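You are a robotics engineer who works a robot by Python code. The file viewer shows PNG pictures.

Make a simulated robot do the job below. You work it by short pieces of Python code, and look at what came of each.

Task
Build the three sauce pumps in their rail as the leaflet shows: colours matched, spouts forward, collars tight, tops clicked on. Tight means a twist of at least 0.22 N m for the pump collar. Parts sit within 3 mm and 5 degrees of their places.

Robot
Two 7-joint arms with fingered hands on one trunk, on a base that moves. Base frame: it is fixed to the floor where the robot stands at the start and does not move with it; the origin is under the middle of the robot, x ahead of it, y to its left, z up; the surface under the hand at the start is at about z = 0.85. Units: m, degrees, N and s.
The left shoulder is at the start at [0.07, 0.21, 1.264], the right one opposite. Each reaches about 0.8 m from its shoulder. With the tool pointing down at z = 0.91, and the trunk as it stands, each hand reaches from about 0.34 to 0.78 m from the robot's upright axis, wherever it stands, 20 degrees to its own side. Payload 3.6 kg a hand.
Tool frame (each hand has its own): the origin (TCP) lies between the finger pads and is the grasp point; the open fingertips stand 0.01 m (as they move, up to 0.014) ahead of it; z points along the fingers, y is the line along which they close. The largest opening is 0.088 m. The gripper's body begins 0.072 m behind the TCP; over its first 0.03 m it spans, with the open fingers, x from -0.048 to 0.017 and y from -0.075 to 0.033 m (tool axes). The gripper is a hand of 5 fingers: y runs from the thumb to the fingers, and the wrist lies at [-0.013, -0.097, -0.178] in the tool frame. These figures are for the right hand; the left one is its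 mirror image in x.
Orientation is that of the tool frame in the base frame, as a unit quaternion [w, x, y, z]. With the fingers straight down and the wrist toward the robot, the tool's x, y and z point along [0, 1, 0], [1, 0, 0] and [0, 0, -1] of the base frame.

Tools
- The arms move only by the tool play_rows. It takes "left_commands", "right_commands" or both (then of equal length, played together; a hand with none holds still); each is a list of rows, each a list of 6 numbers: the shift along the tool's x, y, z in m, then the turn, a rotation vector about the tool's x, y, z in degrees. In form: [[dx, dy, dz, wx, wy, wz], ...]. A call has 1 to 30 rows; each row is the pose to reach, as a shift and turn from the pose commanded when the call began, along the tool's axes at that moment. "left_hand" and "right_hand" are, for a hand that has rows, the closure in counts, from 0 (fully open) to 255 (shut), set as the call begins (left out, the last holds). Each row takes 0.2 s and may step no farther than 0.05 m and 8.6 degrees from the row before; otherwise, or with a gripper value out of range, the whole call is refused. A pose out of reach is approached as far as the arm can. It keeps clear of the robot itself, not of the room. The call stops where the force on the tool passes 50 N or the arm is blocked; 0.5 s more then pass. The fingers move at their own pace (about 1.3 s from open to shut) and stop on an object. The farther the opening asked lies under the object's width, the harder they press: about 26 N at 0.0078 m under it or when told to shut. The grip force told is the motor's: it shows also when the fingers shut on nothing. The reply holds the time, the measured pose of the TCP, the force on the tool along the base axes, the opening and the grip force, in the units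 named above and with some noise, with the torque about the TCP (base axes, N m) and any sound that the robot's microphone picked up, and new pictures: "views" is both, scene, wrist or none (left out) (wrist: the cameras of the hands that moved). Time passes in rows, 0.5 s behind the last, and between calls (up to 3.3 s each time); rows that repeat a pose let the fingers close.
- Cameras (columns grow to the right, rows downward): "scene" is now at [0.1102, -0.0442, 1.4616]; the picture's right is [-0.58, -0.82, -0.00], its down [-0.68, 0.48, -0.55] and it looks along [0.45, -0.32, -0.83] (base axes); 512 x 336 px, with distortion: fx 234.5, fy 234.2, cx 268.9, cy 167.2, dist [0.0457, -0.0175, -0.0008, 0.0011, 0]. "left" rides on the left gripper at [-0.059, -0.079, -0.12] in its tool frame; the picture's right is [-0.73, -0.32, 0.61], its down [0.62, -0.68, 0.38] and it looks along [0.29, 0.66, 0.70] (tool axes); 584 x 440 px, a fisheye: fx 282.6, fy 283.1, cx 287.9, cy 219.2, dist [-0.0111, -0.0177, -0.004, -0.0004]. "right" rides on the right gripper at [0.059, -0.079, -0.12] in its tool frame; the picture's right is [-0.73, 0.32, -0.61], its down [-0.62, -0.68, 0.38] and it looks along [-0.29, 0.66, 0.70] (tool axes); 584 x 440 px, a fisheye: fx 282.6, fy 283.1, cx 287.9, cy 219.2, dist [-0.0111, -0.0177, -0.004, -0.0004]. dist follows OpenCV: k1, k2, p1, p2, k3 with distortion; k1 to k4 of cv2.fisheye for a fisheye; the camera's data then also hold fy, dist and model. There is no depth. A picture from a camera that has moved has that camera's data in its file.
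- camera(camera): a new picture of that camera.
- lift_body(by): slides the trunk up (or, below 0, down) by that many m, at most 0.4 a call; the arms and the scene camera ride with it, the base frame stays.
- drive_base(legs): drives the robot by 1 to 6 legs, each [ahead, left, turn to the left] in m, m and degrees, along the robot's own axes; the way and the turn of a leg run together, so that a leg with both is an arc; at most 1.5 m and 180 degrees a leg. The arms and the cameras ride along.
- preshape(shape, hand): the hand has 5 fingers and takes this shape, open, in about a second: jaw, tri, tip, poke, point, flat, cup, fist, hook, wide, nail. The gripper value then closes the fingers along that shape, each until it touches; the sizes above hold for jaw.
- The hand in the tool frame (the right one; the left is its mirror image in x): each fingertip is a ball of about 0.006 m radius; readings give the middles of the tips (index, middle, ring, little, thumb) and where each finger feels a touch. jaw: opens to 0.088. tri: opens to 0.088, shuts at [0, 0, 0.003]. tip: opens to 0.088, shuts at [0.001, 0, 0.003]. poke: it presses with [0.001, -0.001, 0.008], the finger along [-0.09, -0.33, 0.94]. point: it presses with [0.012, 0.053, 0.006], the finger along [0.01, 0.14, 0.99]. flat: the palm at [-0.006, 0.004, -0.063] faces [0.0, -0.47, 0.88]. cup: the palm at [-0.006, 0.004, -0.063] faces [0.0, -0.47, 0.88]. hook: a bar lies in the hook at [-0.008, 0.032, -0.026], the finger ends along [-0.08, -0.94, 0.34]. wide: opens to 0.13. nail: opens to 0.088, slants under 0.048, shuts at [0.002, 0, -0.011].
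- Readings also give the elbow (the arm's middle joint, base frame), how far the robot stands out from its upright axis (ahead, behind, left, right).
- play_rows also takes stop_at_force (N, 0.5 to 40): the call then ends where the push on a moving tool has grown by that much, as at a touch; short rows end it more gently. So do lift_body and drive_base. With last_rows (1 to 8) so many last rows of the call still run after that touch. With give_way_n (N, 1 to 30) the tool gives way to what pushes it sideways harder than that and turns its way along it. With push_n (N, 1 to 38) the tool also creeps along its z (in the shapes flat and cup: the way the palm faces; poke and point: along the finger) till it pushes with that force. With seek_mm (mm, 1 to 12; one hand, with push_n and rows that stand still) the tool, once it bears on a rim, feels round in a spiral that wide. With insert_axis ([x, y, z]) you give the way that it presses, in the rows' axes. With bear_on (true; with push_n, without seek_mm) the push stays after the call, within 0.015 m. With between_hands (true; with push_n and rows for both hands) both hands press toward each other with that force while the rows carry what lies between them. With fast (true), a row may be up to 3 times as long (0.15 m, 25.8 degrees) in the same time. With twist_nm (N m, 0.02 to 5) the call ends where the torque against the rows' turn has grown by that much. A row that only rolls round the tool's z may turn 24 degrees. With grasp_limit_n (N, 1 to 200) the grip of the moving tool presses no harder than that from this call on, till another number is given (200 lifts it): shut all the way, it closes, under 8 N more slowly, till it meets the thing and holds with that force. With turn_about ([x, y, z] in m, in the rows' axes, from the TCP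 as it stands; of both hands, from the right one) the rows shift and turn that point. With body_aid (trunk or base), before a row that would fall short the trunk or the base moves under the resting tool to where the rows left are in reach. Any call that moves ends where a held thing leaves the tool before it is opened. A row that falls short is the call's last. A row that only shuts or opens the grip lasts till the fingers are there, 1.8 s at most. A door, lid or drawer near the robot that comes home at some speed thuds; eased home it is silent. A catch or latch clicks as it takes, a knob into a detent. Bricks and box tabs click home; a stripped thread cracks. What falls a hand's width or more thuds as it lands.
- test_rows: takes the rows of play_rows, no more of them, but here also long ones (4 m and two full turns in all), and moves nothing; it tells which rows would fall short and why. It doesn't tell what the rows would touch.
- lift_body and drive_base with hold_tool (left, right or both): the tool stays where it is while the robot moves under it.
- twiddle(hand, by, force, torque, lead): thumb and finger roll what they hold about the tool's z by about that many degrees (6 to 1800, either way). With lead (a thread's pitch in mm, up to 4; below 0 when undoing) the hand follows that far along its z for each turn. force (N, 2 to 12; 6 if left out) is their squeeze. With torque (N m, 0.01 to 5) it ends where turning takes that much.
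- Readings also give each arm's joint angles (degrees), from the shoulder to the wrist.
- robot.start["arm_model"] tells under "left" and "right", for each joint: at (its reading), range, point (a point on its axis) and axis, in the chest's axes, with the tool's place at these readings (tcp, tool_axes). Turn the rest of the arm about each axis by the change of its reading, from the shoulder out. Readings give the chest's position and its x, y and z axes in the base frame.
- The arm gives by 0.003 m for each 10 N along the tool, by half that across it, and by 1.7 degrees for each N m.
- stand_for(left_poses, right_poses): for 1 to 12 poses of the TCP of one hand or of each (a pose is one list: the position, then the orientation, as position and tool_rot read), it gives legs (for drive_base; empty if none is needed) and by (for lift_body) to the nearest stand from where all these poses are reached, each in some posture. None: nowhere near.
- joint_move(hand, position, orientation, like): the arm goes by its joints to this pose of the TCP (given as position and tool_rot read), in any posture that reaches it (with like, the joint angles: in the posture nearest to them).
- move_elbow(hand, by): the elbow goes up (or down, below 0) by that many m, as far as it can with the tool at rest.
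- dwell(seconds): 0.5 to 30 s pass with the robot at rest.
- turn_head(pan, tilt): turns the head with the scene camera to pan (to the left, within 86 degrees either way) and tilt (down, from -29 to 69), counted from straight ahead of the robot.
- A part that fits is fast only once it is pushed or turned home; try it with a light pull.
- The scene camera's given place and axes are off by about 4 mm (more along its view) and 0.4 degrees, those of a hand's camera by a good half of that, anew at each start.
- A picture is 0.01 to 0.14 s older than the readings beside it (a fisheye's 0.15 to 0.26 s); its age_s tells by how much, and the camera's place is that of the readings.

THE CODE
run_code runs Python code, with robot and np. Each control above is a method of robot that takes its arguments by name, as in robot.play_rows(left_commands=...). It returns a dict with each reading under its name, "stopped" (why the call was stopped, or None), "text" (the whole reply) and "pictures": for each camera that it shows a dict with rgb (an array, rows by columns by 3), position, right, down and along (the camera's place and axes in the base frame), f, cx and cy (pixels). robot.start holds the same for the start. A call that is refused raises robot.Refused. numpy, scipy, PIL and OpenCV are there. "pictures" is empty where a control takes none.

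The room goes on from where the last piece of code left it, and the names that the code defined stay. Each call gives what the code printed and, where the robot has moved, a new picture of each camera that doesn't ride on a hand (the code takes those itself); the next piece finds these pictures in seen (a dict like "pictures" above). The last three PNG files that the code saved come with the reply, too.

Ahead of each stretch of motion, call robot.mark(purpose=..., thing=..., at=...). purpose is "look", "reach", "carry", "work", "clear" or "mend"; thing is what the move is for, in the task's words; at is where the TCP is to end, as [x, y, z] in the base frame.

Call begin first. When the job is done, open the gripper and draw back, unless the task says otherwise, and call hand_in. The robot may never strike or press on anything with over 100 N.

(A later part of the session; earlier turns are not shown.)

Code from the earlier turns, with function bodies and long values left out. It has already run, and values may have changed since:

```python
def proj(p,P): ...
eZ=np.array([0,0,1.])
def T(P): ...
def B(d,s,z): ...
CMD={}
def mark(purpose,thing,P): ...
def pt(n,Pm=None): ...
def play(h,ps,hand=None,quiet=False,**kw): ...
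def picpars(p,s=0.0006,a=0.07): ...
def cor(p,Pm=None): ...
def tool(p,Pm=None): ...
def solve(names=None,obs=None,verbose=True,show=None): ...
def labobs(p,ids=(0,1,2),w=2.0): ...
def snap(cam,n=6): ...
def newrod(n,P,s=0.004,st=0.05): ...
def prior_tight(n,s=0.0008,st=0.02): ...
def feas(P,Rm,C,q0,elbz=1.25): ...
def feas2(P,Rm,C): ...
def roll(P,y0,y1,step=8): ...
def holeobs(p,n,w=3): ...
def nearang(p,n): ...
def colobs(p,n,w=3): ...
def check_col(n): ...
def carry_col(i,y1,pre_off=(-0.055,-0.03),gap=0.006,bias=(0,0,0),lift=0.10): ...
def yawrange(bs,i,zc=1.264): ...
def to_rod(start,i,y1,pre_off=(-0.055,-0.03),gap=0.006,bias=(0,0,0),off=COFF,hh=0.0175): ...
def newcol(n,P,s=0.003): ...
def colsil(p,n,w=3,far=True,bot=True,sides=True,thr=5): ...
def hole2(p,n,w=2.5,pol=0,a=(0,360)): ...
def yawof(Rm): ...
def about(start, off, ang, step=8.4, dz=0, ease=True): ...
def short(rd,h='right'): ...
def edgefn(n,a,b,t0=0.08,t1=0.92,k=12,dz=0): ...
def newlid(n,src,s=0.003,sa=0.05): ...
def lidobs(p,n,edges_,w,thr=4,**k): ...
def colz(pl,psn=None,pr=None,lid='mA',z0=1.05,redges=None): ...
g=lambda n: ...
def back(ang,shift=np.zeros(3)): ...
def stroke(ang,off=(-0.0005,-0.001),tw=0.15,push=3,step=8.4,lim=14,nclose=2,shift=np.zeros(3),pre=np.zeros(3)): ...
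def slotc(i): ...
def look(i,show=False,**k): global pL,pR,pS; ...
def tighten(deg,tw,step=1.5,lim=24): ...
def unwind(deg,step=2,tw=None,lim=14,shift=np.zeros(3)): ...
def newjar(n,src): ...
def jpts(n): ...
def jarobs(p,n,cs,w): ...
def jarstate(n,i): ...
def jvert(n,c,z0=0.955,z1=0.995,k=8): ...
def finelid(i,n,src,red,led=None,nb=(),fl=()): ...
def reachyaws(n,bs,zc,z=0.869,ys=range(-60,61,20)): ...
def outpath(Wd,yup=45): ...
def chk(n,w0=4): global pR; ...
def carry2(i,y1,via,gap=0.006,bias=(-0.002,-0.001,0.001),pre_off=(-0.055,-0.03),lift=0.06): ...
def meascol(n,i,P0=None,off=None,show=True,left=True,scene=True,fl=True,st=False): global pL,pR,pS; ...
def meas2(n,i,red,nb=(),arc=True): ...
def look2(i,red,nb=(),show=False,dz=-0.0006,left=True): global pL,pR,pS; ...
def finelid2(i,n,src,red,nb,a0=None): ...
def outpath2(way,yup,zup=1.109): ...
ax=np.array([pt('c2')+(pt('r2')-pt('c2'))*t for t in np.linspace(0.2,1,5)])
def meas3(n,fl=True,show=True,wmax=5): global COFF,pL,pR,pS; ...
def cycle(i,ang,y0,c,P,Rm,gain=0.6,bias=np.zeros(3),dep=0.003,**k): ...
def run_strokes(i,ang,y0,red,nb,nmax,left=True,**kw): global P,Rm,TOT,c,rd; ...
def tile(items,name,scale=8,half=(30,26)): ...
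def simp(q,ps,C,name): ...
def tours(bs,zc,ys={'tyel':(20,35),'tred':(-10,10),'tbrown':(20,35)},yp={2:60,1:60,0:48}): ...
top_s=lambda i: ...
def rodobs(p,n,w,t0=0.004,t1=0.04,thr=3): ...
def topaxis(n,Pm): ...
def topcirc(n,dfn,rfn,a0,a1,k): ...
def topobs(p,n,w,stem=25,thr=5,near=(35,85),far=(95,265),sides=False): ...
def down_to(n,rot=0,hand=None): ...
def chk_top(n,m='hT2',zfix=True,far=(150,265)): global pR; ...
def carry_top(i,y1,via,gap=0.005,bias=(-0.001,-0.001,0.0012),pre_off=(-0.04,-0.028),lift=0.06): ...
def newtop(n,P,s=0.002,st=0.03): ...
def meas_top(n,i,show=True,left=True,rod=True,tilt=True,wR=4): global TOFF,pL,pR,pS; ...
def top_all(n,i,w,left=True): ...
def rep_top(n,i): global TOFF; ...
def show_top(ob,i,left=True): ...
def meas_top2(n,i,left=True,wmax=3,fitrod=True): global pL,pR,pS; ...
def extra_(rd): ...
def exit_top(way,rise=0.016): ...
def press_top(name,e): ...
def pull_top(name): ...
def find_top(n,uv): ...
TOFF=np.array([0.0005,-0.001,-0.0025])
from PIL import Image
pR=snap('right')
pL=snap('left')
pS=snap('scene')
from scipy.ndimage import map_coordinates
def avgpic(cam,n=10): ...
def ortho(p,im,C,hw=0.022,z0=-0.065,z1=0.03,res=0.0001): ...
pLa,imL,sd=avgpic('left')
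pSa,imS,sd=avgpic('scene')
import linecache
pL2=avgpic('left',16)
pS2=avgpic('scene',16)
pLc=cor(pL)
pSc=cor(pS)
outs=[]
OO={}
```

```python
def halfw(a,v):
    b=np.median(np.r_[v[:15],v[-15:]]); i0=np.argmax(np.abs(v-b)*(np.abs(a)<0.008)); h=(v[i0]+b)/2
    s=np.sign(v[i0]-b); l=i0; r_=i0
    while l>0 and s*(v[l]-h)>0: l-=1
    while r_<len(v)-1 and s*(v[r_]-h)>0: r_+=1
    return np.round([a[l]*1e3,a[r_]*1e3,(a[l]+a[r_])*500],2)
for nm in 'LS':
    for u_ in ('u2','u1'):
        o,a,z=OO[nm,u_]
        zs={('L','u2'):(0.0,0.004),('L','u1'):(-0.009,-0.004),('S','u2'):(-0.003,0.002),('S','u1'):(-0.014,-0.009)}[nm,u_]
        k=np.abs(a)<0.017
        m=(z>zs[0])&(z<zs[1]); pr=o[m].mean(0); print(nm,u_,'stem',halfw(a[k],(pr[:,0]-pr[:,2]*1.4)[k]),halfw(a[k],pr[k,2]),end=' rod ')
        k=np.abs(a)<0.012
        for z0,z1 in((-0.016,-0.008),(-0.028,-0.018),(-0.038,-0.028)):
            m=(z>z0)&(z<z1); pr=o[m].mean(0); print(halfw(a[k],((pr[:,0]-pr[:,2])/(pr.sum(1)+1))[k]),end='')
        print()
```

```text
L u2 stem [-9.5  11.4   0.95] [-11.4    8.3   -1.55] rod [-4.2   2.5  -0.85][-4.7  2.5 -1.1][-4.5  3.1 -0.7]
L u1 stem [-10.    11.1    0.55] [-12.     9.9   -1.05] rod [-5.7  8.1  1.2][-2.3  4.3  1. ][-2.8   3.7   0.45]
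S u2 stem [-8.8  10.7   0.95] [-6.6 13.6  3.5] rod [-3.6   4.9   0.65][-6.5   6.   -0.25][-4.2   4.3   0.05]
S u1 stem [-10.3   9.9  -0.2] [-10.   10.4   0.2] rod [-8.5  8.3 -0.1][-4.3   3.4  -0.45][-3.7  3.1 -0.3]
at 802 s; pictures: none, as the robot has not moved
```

```python
P,Rm=CMD['right']; e=B(0.0024,0.0005,0)
mark('carry','set the yellow top on its rod',P+e-0.0065*eZ)
ps=[(P+e*f-z*eZ,Rm) for f,z in ((0.5,-0.0008),(1,-0.0006),(1,0.0008),(1,0.0025),(1,0.0045),(1,0.0062))]
rd=play('right',ps,stop_at_force=3.5); print(extra_(rd))
def views4():
    pL2=avgpic('left',10); pS2=avgpic('scene',10); outs=[]
    for nm,p_,im in(('L',pLc,pL2['rgb'].astype(float)),('S',pSc,pS2['rgb'].astype(float))):
        for u_ in('u2','u1'):
            o,a,z,r=ortho(p_,im,pt(u_)); OO[nm,u_]=(o,a,z); o=np.clip(o*1.8,0,255).astype(np.uint8)
            for x in range(20,440,50): o[::10,x]=(0,255,0)
            o[300,::10]=(0,255,255); outs.append(o)
    Image.fromarray(np.hstack(outs)).save('a.png')
views4()
```

```text
t=803.7 stop=stopped in row 6 (right hand): the force on the tool changed by as much as was asked; the commanded pose now lies on the row's line, as far along as the tool got right pos=[ 0.7407 -0.1802  1.1175] y=[ 0.498  0.867 -0.   ] z=[ 0.004 -0.002 -1.   ] F=[-1.   0.   2.7] M=[-0.02 -0.04  0.02] w=0.0273 ff=9.6
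   q [86.4, 41.1, -78.7, 49.2, 104.1, -64.6, -38.9] elbow [ 0.425 -0.369  1.278] chest [-0.0344 -0.0901  1.2864] {'shelf': (0.02, 'wrist'), 'leaf': (0.119, 'upper'), 'wall': (0.071, 'fing')}
    {'right_touch': [[0.0057, 0.0158, 0.0036], [-0.0058, 0.0148, 0.0042], None, None, [0.0001, -0.0172, 0.0028]], "right joints allow a turn about the tool's z of": [120.0, -10.0], 'stopped in row 6 (right hand)': "the force on the tool changed by as much as was asked; the commanded pose now lies on the row's line, as far along as the tool got"}
   meas-cmd [0. 0. 0.] [0. 0. 0.]
["stopped in row 6 (right hand): the force on the tool changed by as much as was asked; the commanded pose now lies on the row's line, as far along as the tool got"]
at 804 s; pictures: scene, a.png
```

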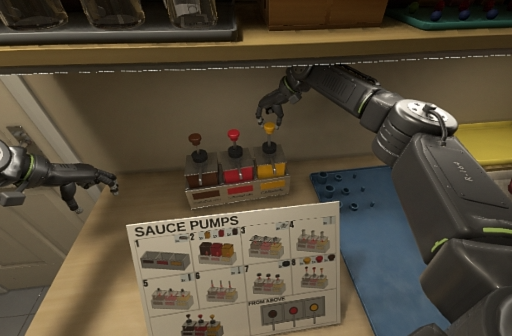

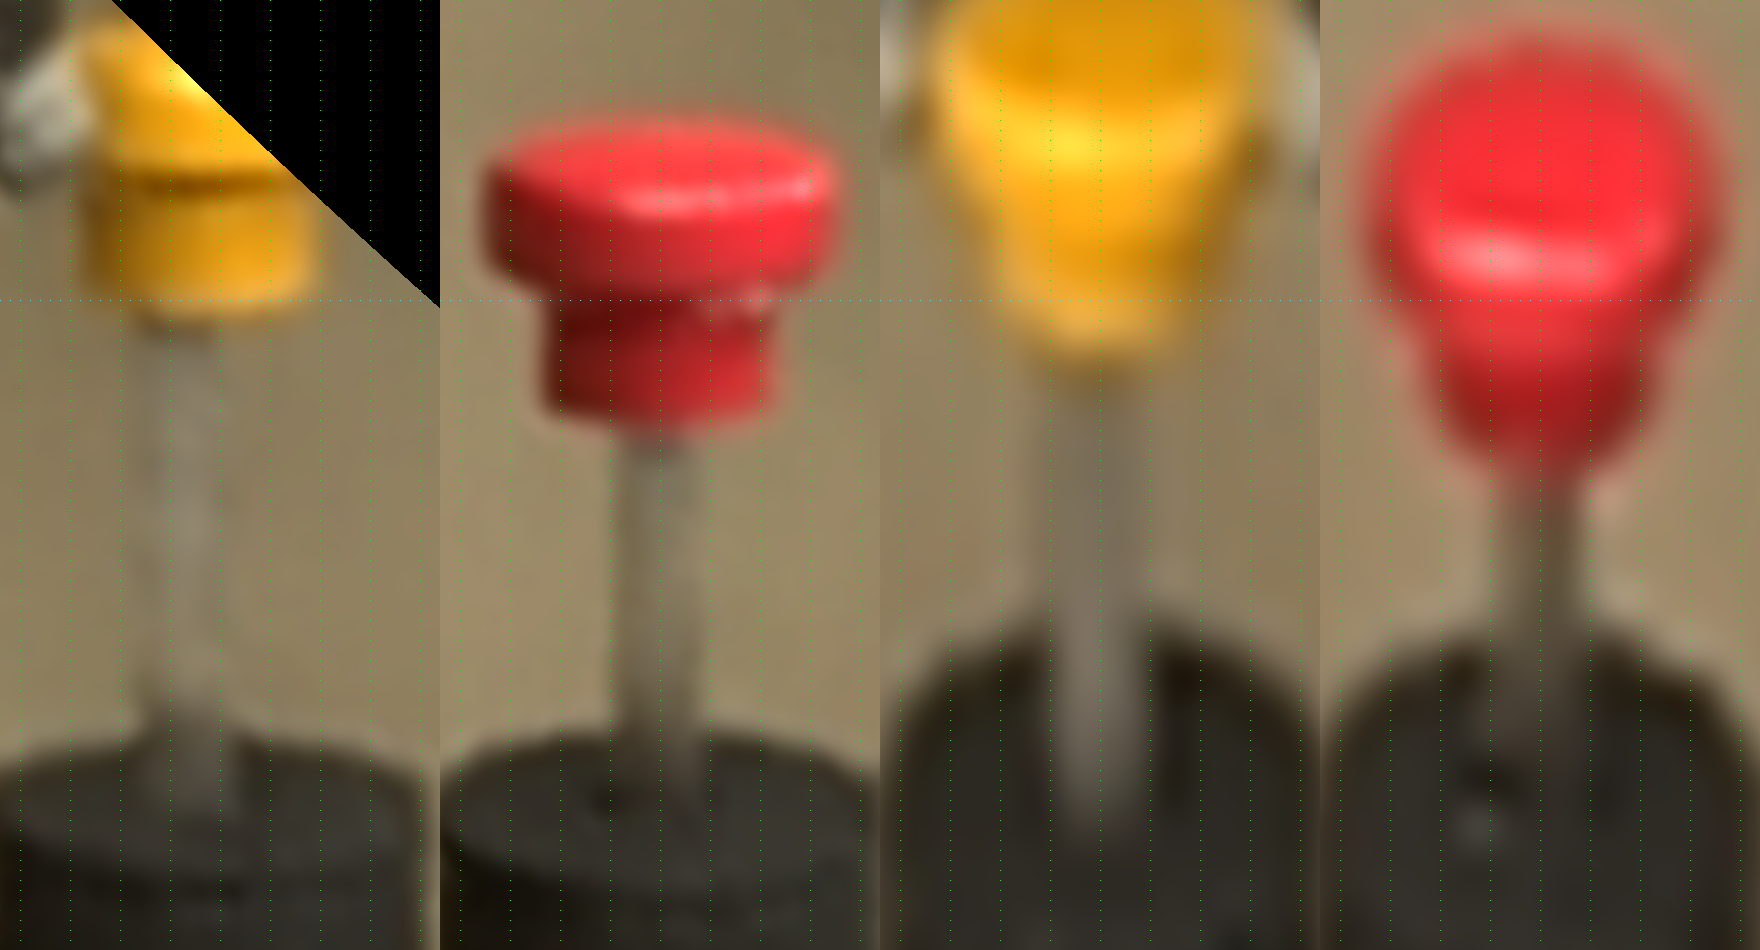

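```python
P,Rm=CMD['right']; e=B(0.0012,0.0002,0)
mark('mend','lift the yellow top off the rod tip and centre it',P+e+0.004*eZ)
ps=[(P+e*f+z*eZ,Rm) for f,z in ((0,0.002),(0.2,0.0038),(1,0.004))]
rd=play('right',ps); print(extra_(rd))
views4()
def offs():
  for nm in 'LS':
    for u_ in ('u2','u1'):
        o,a,z=OO[nm,u_]
        zs={('L','u2'):(0.002,0.007),('L','u1'):(-0.009,-0.004),('S','u2'):(-0.001,0.004),('S','u1'):(-0.014,-0.009)}[nm,u_]
        k=np.abs(a)<0.017
        m=(z>zs[0])&(z<zs[1]); pr=o[m].mean(0); print(nm,u_,'stem',halfw(a[k],(pr[:,0]-pr[:,2]*1.4)[k]),halfw(a[k],pr[k,2]),end=' rod ')
        k=np.abs(a)<0.012
        for z0,z1 in((-0.016,-0.008),(-0.028,-0.018),(-0.038,-0.028)):
            m=(z>z0)&(z<z1); pr=o[m].mean(0); print(halfw(a[k],((pr[:,0]-pr[:,2])/(pr.sum(1)+1))[k]),end='')
        print()
offs()
```

```text
t=804.7 stop=None right pos=[ 0.7424 -0.1795  1.1202] y=[ 0.498  0.867 -0.002] z=[ 0.004 -0.004 -1.   ] F=[-0.7 -0.6 -0.2] M=[0.01 0.01 0.  ] w=0.027 ff=7.2
   q [86.7, 40.8, -78.5, 48.6, 104.0, -65.1, -39.0] elbow [ 0.426 -0.369  1.274] chest [-0.034  -0.0904  1.2864] {'shelf': (0.017, 'wrist'), 'leaf': (0.12, 'upper'), 'wall': (0.07, 'fing')}
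    {'right_touch': [[0.007, 0.0164, 0.0038], [-0.0057, 0.0152, 0.0041], None, None, [-0.0004, -0.0183, 0.0029]], "right joints allow a turn about the tool's z of": [120.0, -10.0]}
   meas-cmd [ 0.0005  0.0005 -0.0013] [-0.11  0.01 -0.  ]
[]
L u2 stem [-11.4   8.2  -1.6] [-13.4   4.4  -4.5] rod [-4.4   3.1  -0.65][-4.2   3.1  -0.55][-4.5   2.8  -0.85]
L u1 stem [-10.2  11.2   0.5] [-12.     9.9   -1.05] rod [-5.4   8.5   1.55][-2.2   4.7   1.25][-2.2   4.9   1.35]
S u2 stem [-9.4   9.1  -0.15] [-7.8 11.4  1.8] rod [-6.9   5.   -0.95][-5.1   6.    0.45][-3.9  4.9  0.5]
S u1 stem [-10.3    9.8   -0.25] [-9.9 10.3  0.2] rod [-8.5  8.3 -0.1][-3.9   3.4  -0.25][-4.1   4.8   0.35]
at 805 s; pictures: scene, a.png
```

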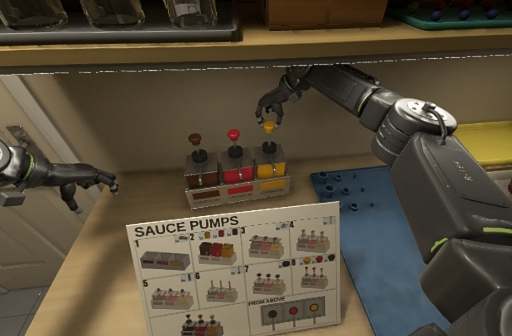

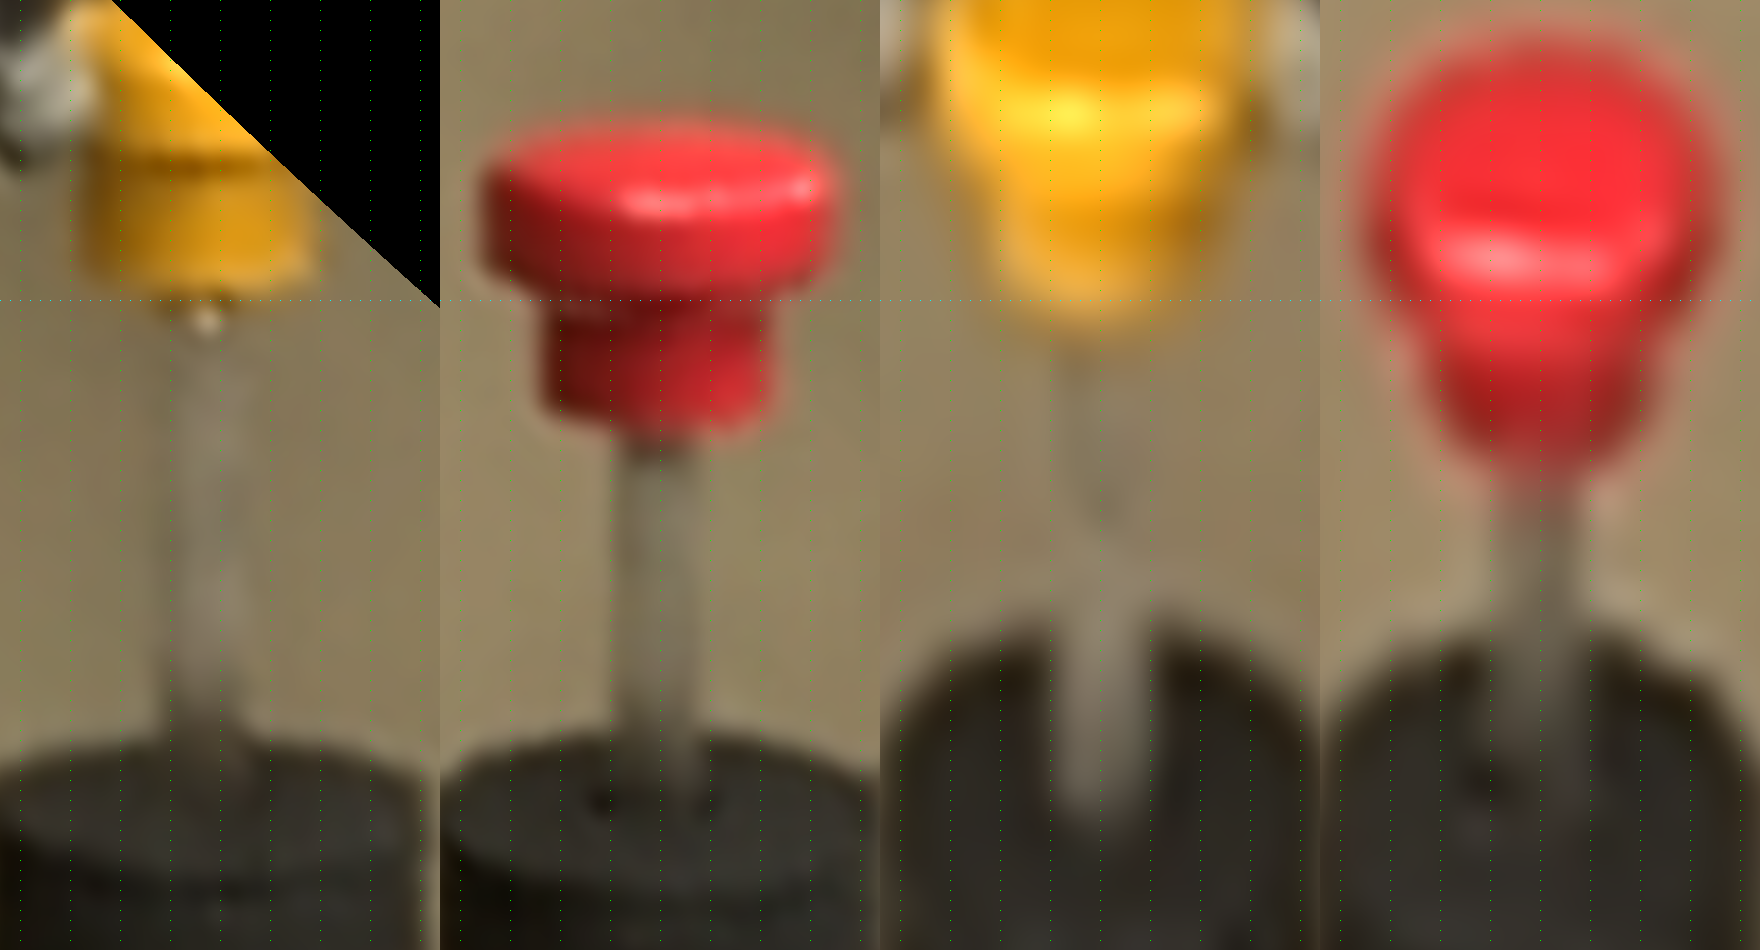

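```python
P,Rm=CMD['right']; e=B(-0.0001,-0.0002,0)
mark('carry','set the yellow top on its rod',P+e-0.0085*eZ)
ps=[(P+e-z*eZ,Rm) for z in (0.0012,0.0026,0.004,0.0055,0.007,0.0085)]
rd=play('right',ps,stop_at_force=3.5); print(extra_(rd))
views4()
```

```text
t=806.3 stop=stopped in row 6 (right hand): the force on the tool changed by as much as was asked; the commanded pose now lies on the row's line, as far along as the tool got right pos=[ 0.7423 -0.1802  1.1166] y=[ 0.497  0.868 -0.   ] z=[ 0.004 -0.002 -1.   ] F=[ 0.5 -0.2  1. ] M=[ 0.03  0.03 -0.01] w=0.0288 ff=8.8
   q [86.3, 40.6, -78.3, 48.3, 103.9, -64.9, -39.2] elbow [ 0.425 -0.37   1.279] chest [-0.0339 -0.0904  1.2864] {'shelf': (0.02, 'wrist'), 'leaf': (0.118, 'upper'), 'wall': (0.07, 'fing')}
    {'right_touch': [[0.0064, 0.0156, 0.0041], [-0.0063, 0.0147, 0.0033], None, None, [0.0015, -0.0179, 0.0032]], "right joints allow a turn about the tool's z of": [120.0, -10.0], 'stopped in row 6 (right hand)': "the force on the tool changed by as much as was asked; the commanded pose now lies on the row's line, as far along as the tool got"}
   meas-cmd [0. 0. 0.] [0. 0. 0.]
["stopped in row 6 (right hand): the force on the tool changed by as much as was asked; the commanded pose now lies on the row's line, as far along as the tool got"]
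at 806 s; pictures: scene, a.png
```

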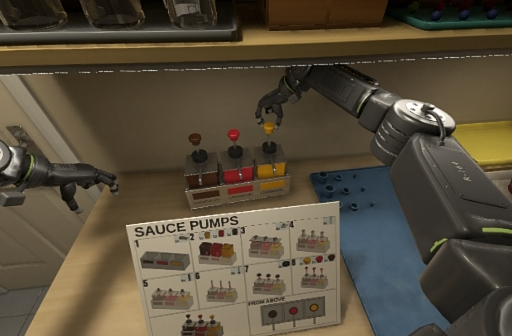

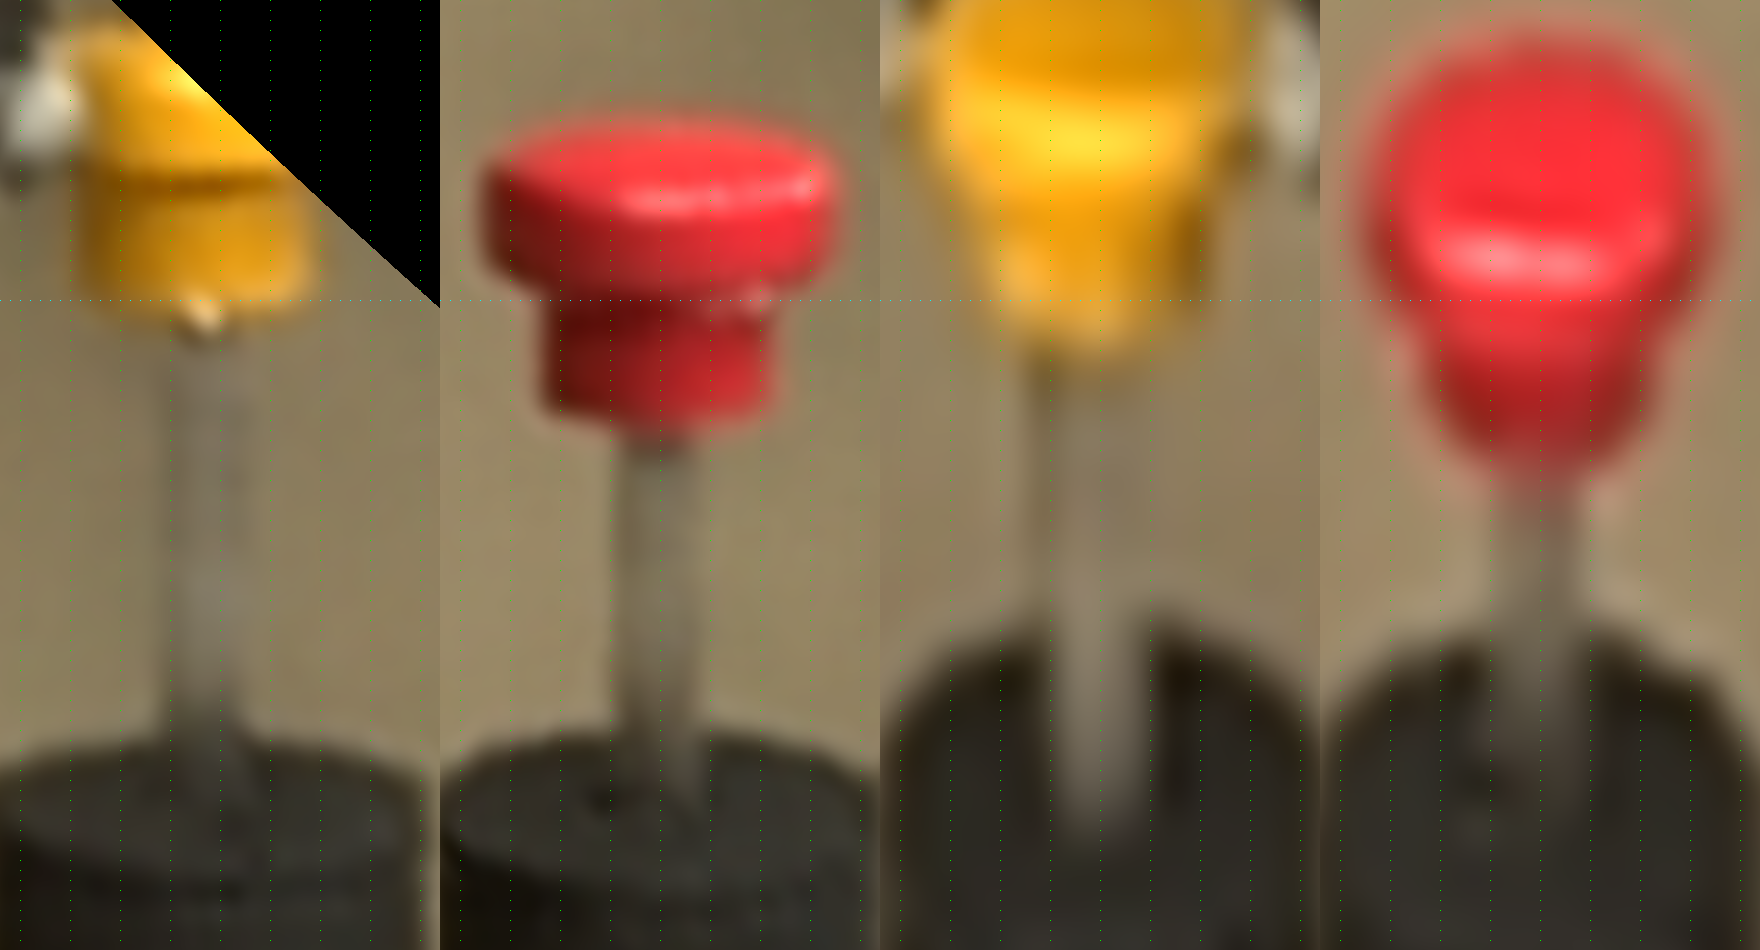

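```python
def fit3(contact=None):
    global pR,pL,pS
    pR=snap('right',10); pL=snap('left',12); pS=snap('scene',12); i=2; n='ty'; u='u2'
    for w in(2.5,1.5):
        lo=lidobs(pR,'m%d'%i,[('FL','FR',0.03,0.4),('FL','FR',0.6,0.97),('FL','BL',0.05,0.9),('FR','BR',0.05,0.9)],w+1)
        ob0=[o for o in labobs(pS,w=1.5)+labobs(pL,w=1.5)+lo if len(o[2])]; solve(picpars(pR)+picpars(pS)+picpars(pL),ob0,verbose=False)
    P,Rm=tool(pR); ns=newrod(n,P+Rm@TOFF,0.003,0.04); prior_tight(u,0.002,0.02); us=[u+'.d',u+'.s',u+'.td',u+'.ts']
    for w in(4,2,1.5):
        ob,ro=top_all(n,i,w,False)
        ob+=topobs(pL,n,min(w,2.5),stem=80,near=None,far=None,sides=(0.017,0.0235),thr=3); ro+=rodobs(pL,u,1.5,0.006,0.042)
        solve(ns+us+picpars(pR)+picpars(pL),ob+ro+lo+labobs(pL,w=1.5),verbose=False)
    rep_top(n,i); show_top(ob+ro,i,True)
fit3(); offs()
o,a,z,r=ortho(cor(pR),pR['rgb'].astype(float),pt('u2'),hw=0.026,z0=-0.09,z1=0.05); print(T(r).round(2)); o=np.clip(o*1.8,0,255).astype(np.uint8)
for x in range(10,520,50): o[::10,x]=(0,255,0)
Image.fromarray(o).save('c.png')
```

```text
top [ 0.741  -0.1768  1.1186] tilt [ 1.2 -1.8] stem end - rod tip [ 0.0015 -0.0013  0.0022] in tool [ 0.002  -0.0005 -0.0025] TCP [ 0.743  -0.1774  1.1161] rod [ 0.74   -0.1763  1.0917] [-0.2 -1.1]
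L u2 stem [-12.1   8.3  -1.9] [-13.9   5.3  -4.3] rod [-3.7   3.8   0.05][-4.4   3.7  -0.35][-4.3   3.4  -0.45]
L u1 stem [-10.3  11.1   0.4] [-12.     9.9   -1.05] rod [-5.5  7.7  1.1][-1.7  4.5  1.4][-2.   4.6  1.3]
S u2 stem [-10.6    8.3   -1.15] [-6.9 11.1  2.1] rod [-7.2  -3.7  -5.45][-3.3   6.4   1.55][-4.1   4.   -0.05]
S u1 stem [-10.3    9.8   -0.25] [-10.1  10.3   0.1] rod [-8.7   8.4  -0.15][-4.2  3.4 -0.4][-4.    2.7  -0.65]
[ 0.42 -0.91  0.  ]
at 806 s; pictures: a.png, b.png, c.png
```

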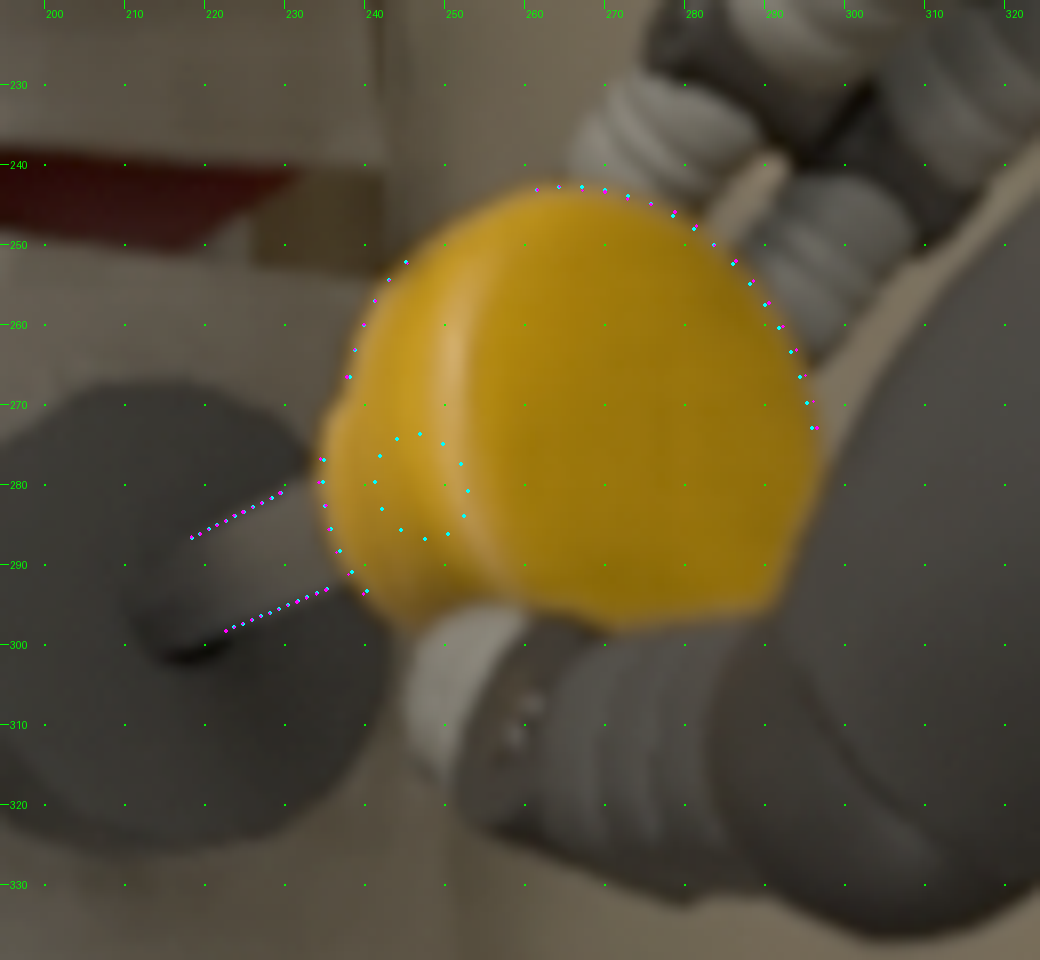

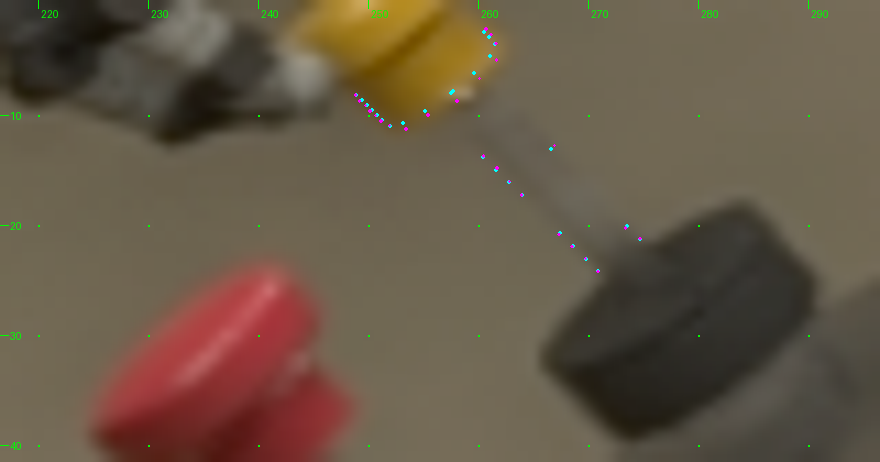

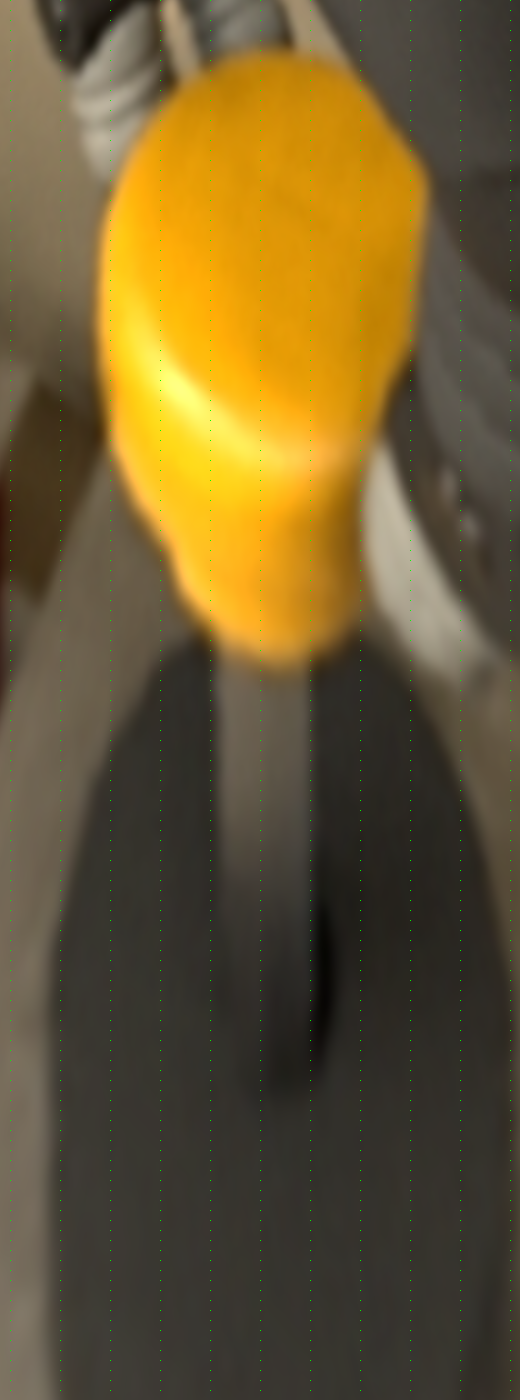

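```python
P,Rm=CMD['right']; e=B(-0.0009,0.0009,0)
mark('mend','lift the yellow top off the rod tip and centre it',P+e+0.003*eZ)
ps=[(P+e*f+z*eZ,Rm) for f,z in ((0,0.002),(0.5,0.003),(1,0.003))]
rd=play('right',ps); print(extra_(rd))
fit3()
def views3():
    outs=[]
    for p_,kw in((pR,{}),(pL,{}),(pS,{})):
        o,a,z,r=ortho(cor(p_),p_['rgb'].astype(float),pt('u2'),hw=0.026,z0=-0.07,z1=0.035); print(T(r).round(2)); o=np.clip(o*1.8,0,255).astype(np.uint8)
        for x in range(10,520,50): o[::10,x]=(0,255,0)
        outs.append(o)
    Image.fromarray(np.hstack(outs)).save('c.png')
views3()
```

```text
t=807.1 stop=None right pos=[ 0.7416 -0.1796  1.1193] y=[ 0.498  0.867 -0.002] z=[ 0.004 -0.004 -1.   ] F=[-1.2  0.5  0.4] M=[ 0.    0.   -0.01] w=0.029 ff=7.1
   q [86.5, 41.0, -78.2, 49.1, 103.6, -65.0, -38.7] elbow [ 0.426 -0.37   1.274] chest [-0.034  -0.0905  1.2864] {'shelf': (0.017, 'wrist'), 'leaf': (0.12, 'upper'), 'wall': (0.071, 'fing')}
    {'right_touch': [[0.0064, 0.0165, 0.0034], [-0.0055, 0.0145, 0.0045], None, None, [0.0011, -0.0183, 0.003]], "right joints allow a turn about the tool's z of": [120.0, -10.0]}
   meas-cmd [ 0.0002 -0.0003 -0.0003] [-0.11  0.01 -0.05]
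[]
top [ 0.7413 -0.1776  1.1207] tilt [ 1.3 -1.4] stem end - rod tip [ 0.0013 -0.0005  0.0042] in tool [ 0.0023 -0.0005 -0.0025] TCP [ 0.7435 -0.1783  1.1182] rod [ 0.7405 -0.1777  1.0917] [ 0.2 -0.3]
[ 0.41 -0.91  0.  ]
[-0.84 -0.54  0.  ]
[-0.14 -0.99  0.  ]
at 807 s; pictures: scene, a.png, b.png, c.png
```

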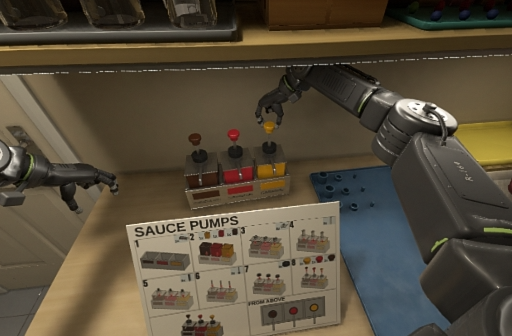

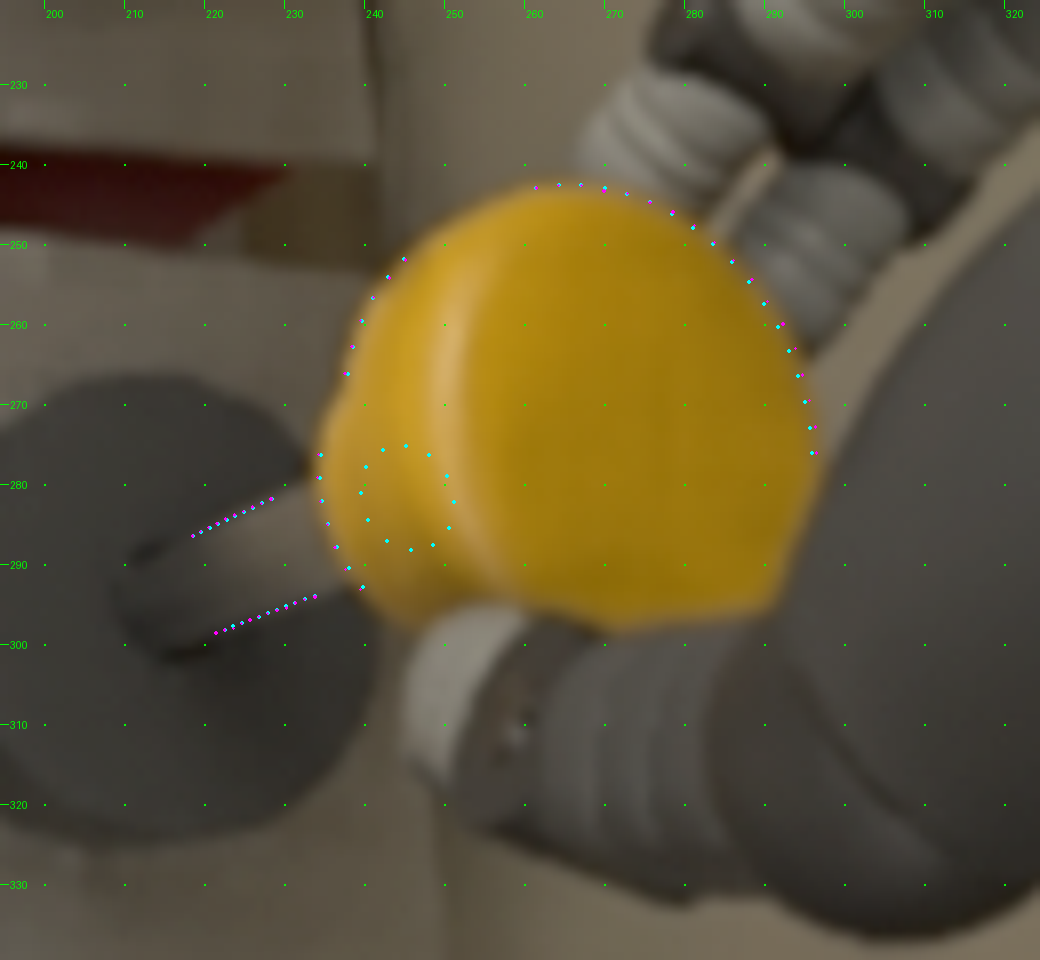

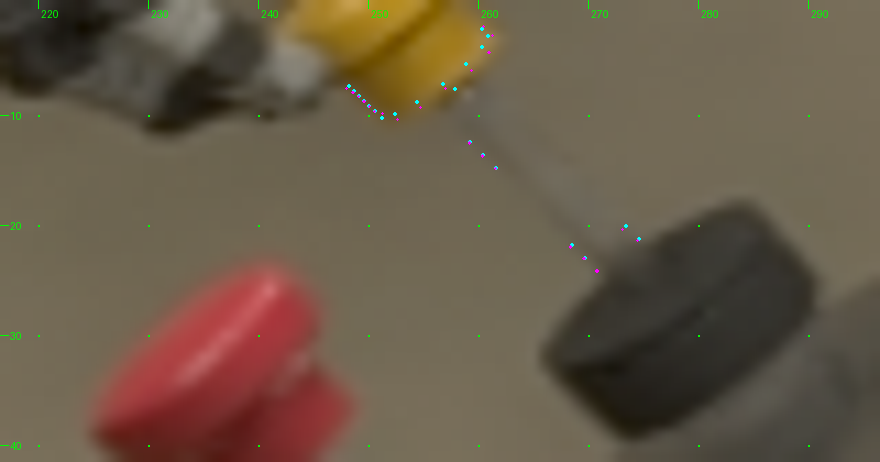

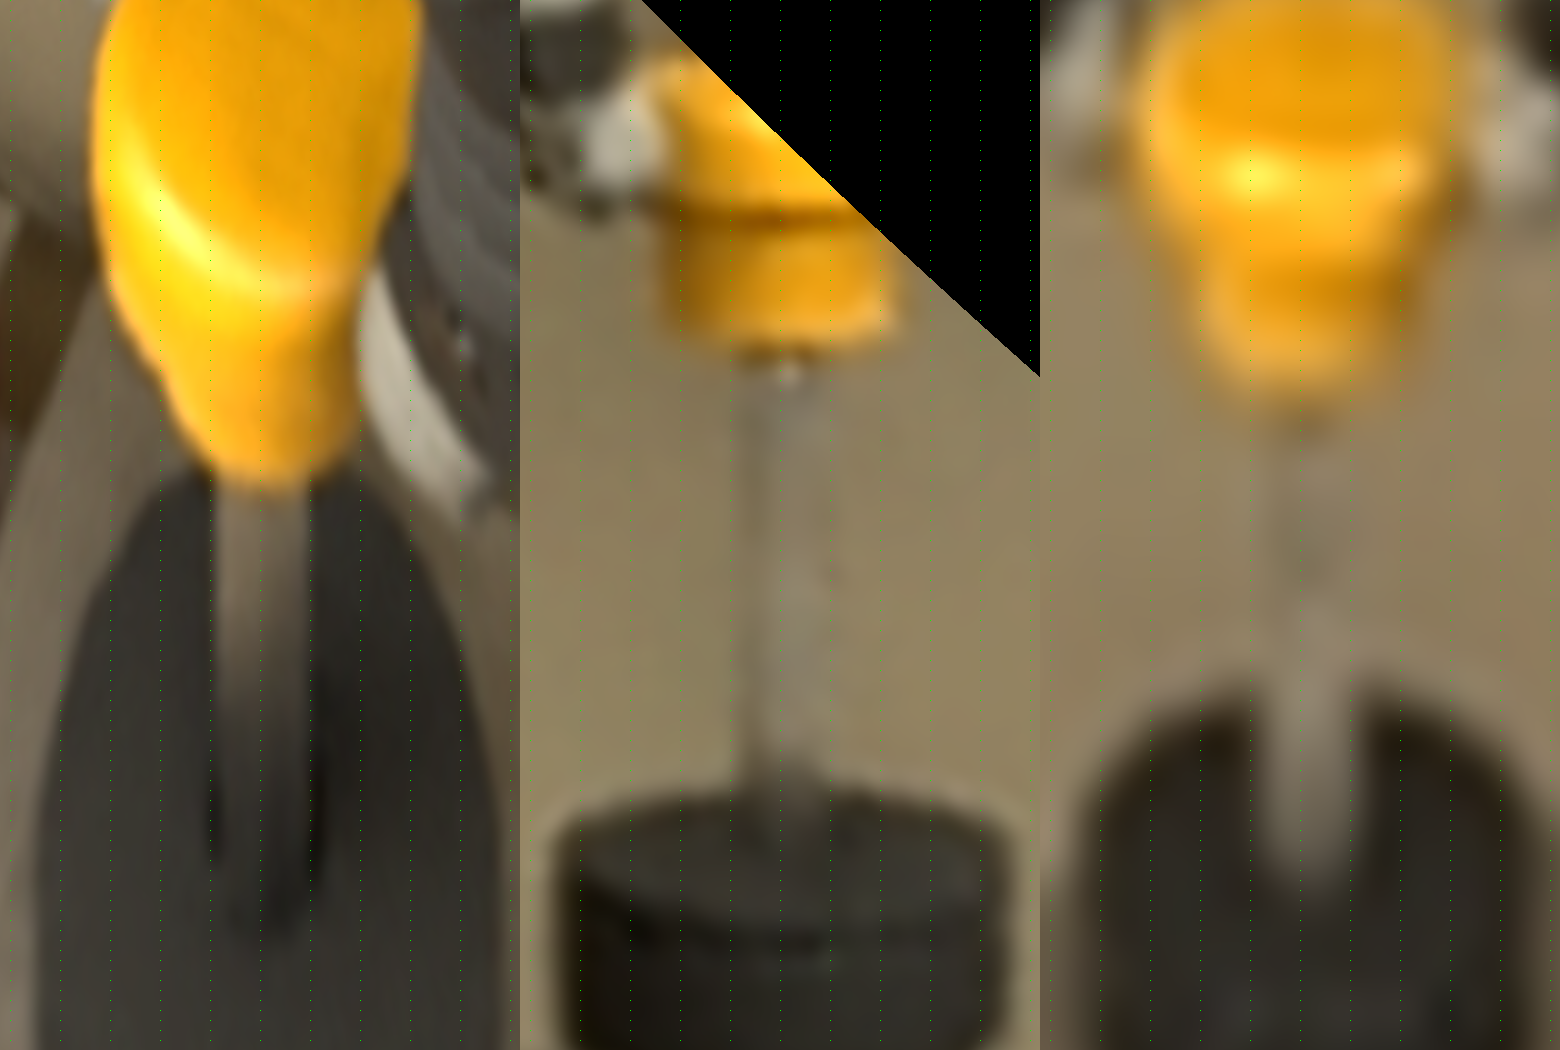

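```python
P,Rm=CMD['right']; e=B(-0.0011,0.0007,0)
mark('carry','set the yellow top on its rod',P+e-0.008*eZ)
ps=[(P+e*f-z*eZ,Rm) for f,z in ((0.7,0.0004),(1,0.001))]
rd=play('right',ps); print(extra_(rd))
fit3(); views3()
```

```text
t=807.7 stop=None right pos=[ 0.7401 -0.1783  1.1191] y=[ 0.498  0.867 -0.002] z=[ 0.004 -0.004 -1.   ] F=[-0.  -0.4 -0.6] M=[-0.02  0.04  0.04] w=0.0289 ff=7.2
   q [86.3, 41.2, -78.3, 49.8, 103.5, -64.8, -38.2] elbow [ 0.424 -0.369  1.278] chest [-0.034  -0.0904  1.2864] {'shelf': (0.019, 'wrist'), 'leaf': (0.119, 'upper'), 'wall': (0.072, 'fing')}
    {'right_touch': [[0.0066, 0.0156, 0.0042], [-0.0055, 0.0154, 0.0041], None, None, [0.0013, -0.0178, 0.0029]], "right joints allow a turn about the tool's z of": [120.0, -10.0]}
   meas-cmd [-0.0002  0.0003  0.0005] [-0.11  0.01 -0.05]
[]
top [ 0.74   -0.1757  1.1212] tilt [ 1.7 -1.6] stem end - rod tip [0.0003 0.0015 0.0047] in tool [ 0.0021 -0.0005 -0.0024] TCP [ 0.742  -0.1763  1.1187] rod [ 0.7404 -0.1779  1.0917] [0.4 0.2]
[ 0.39 -0.92  0.  ]
[-0.84 -0.54  0.  ]
[-0.14 -0.99  0.  ]
at 808 s; pictures: scene, a.png, b.png, c.png
```

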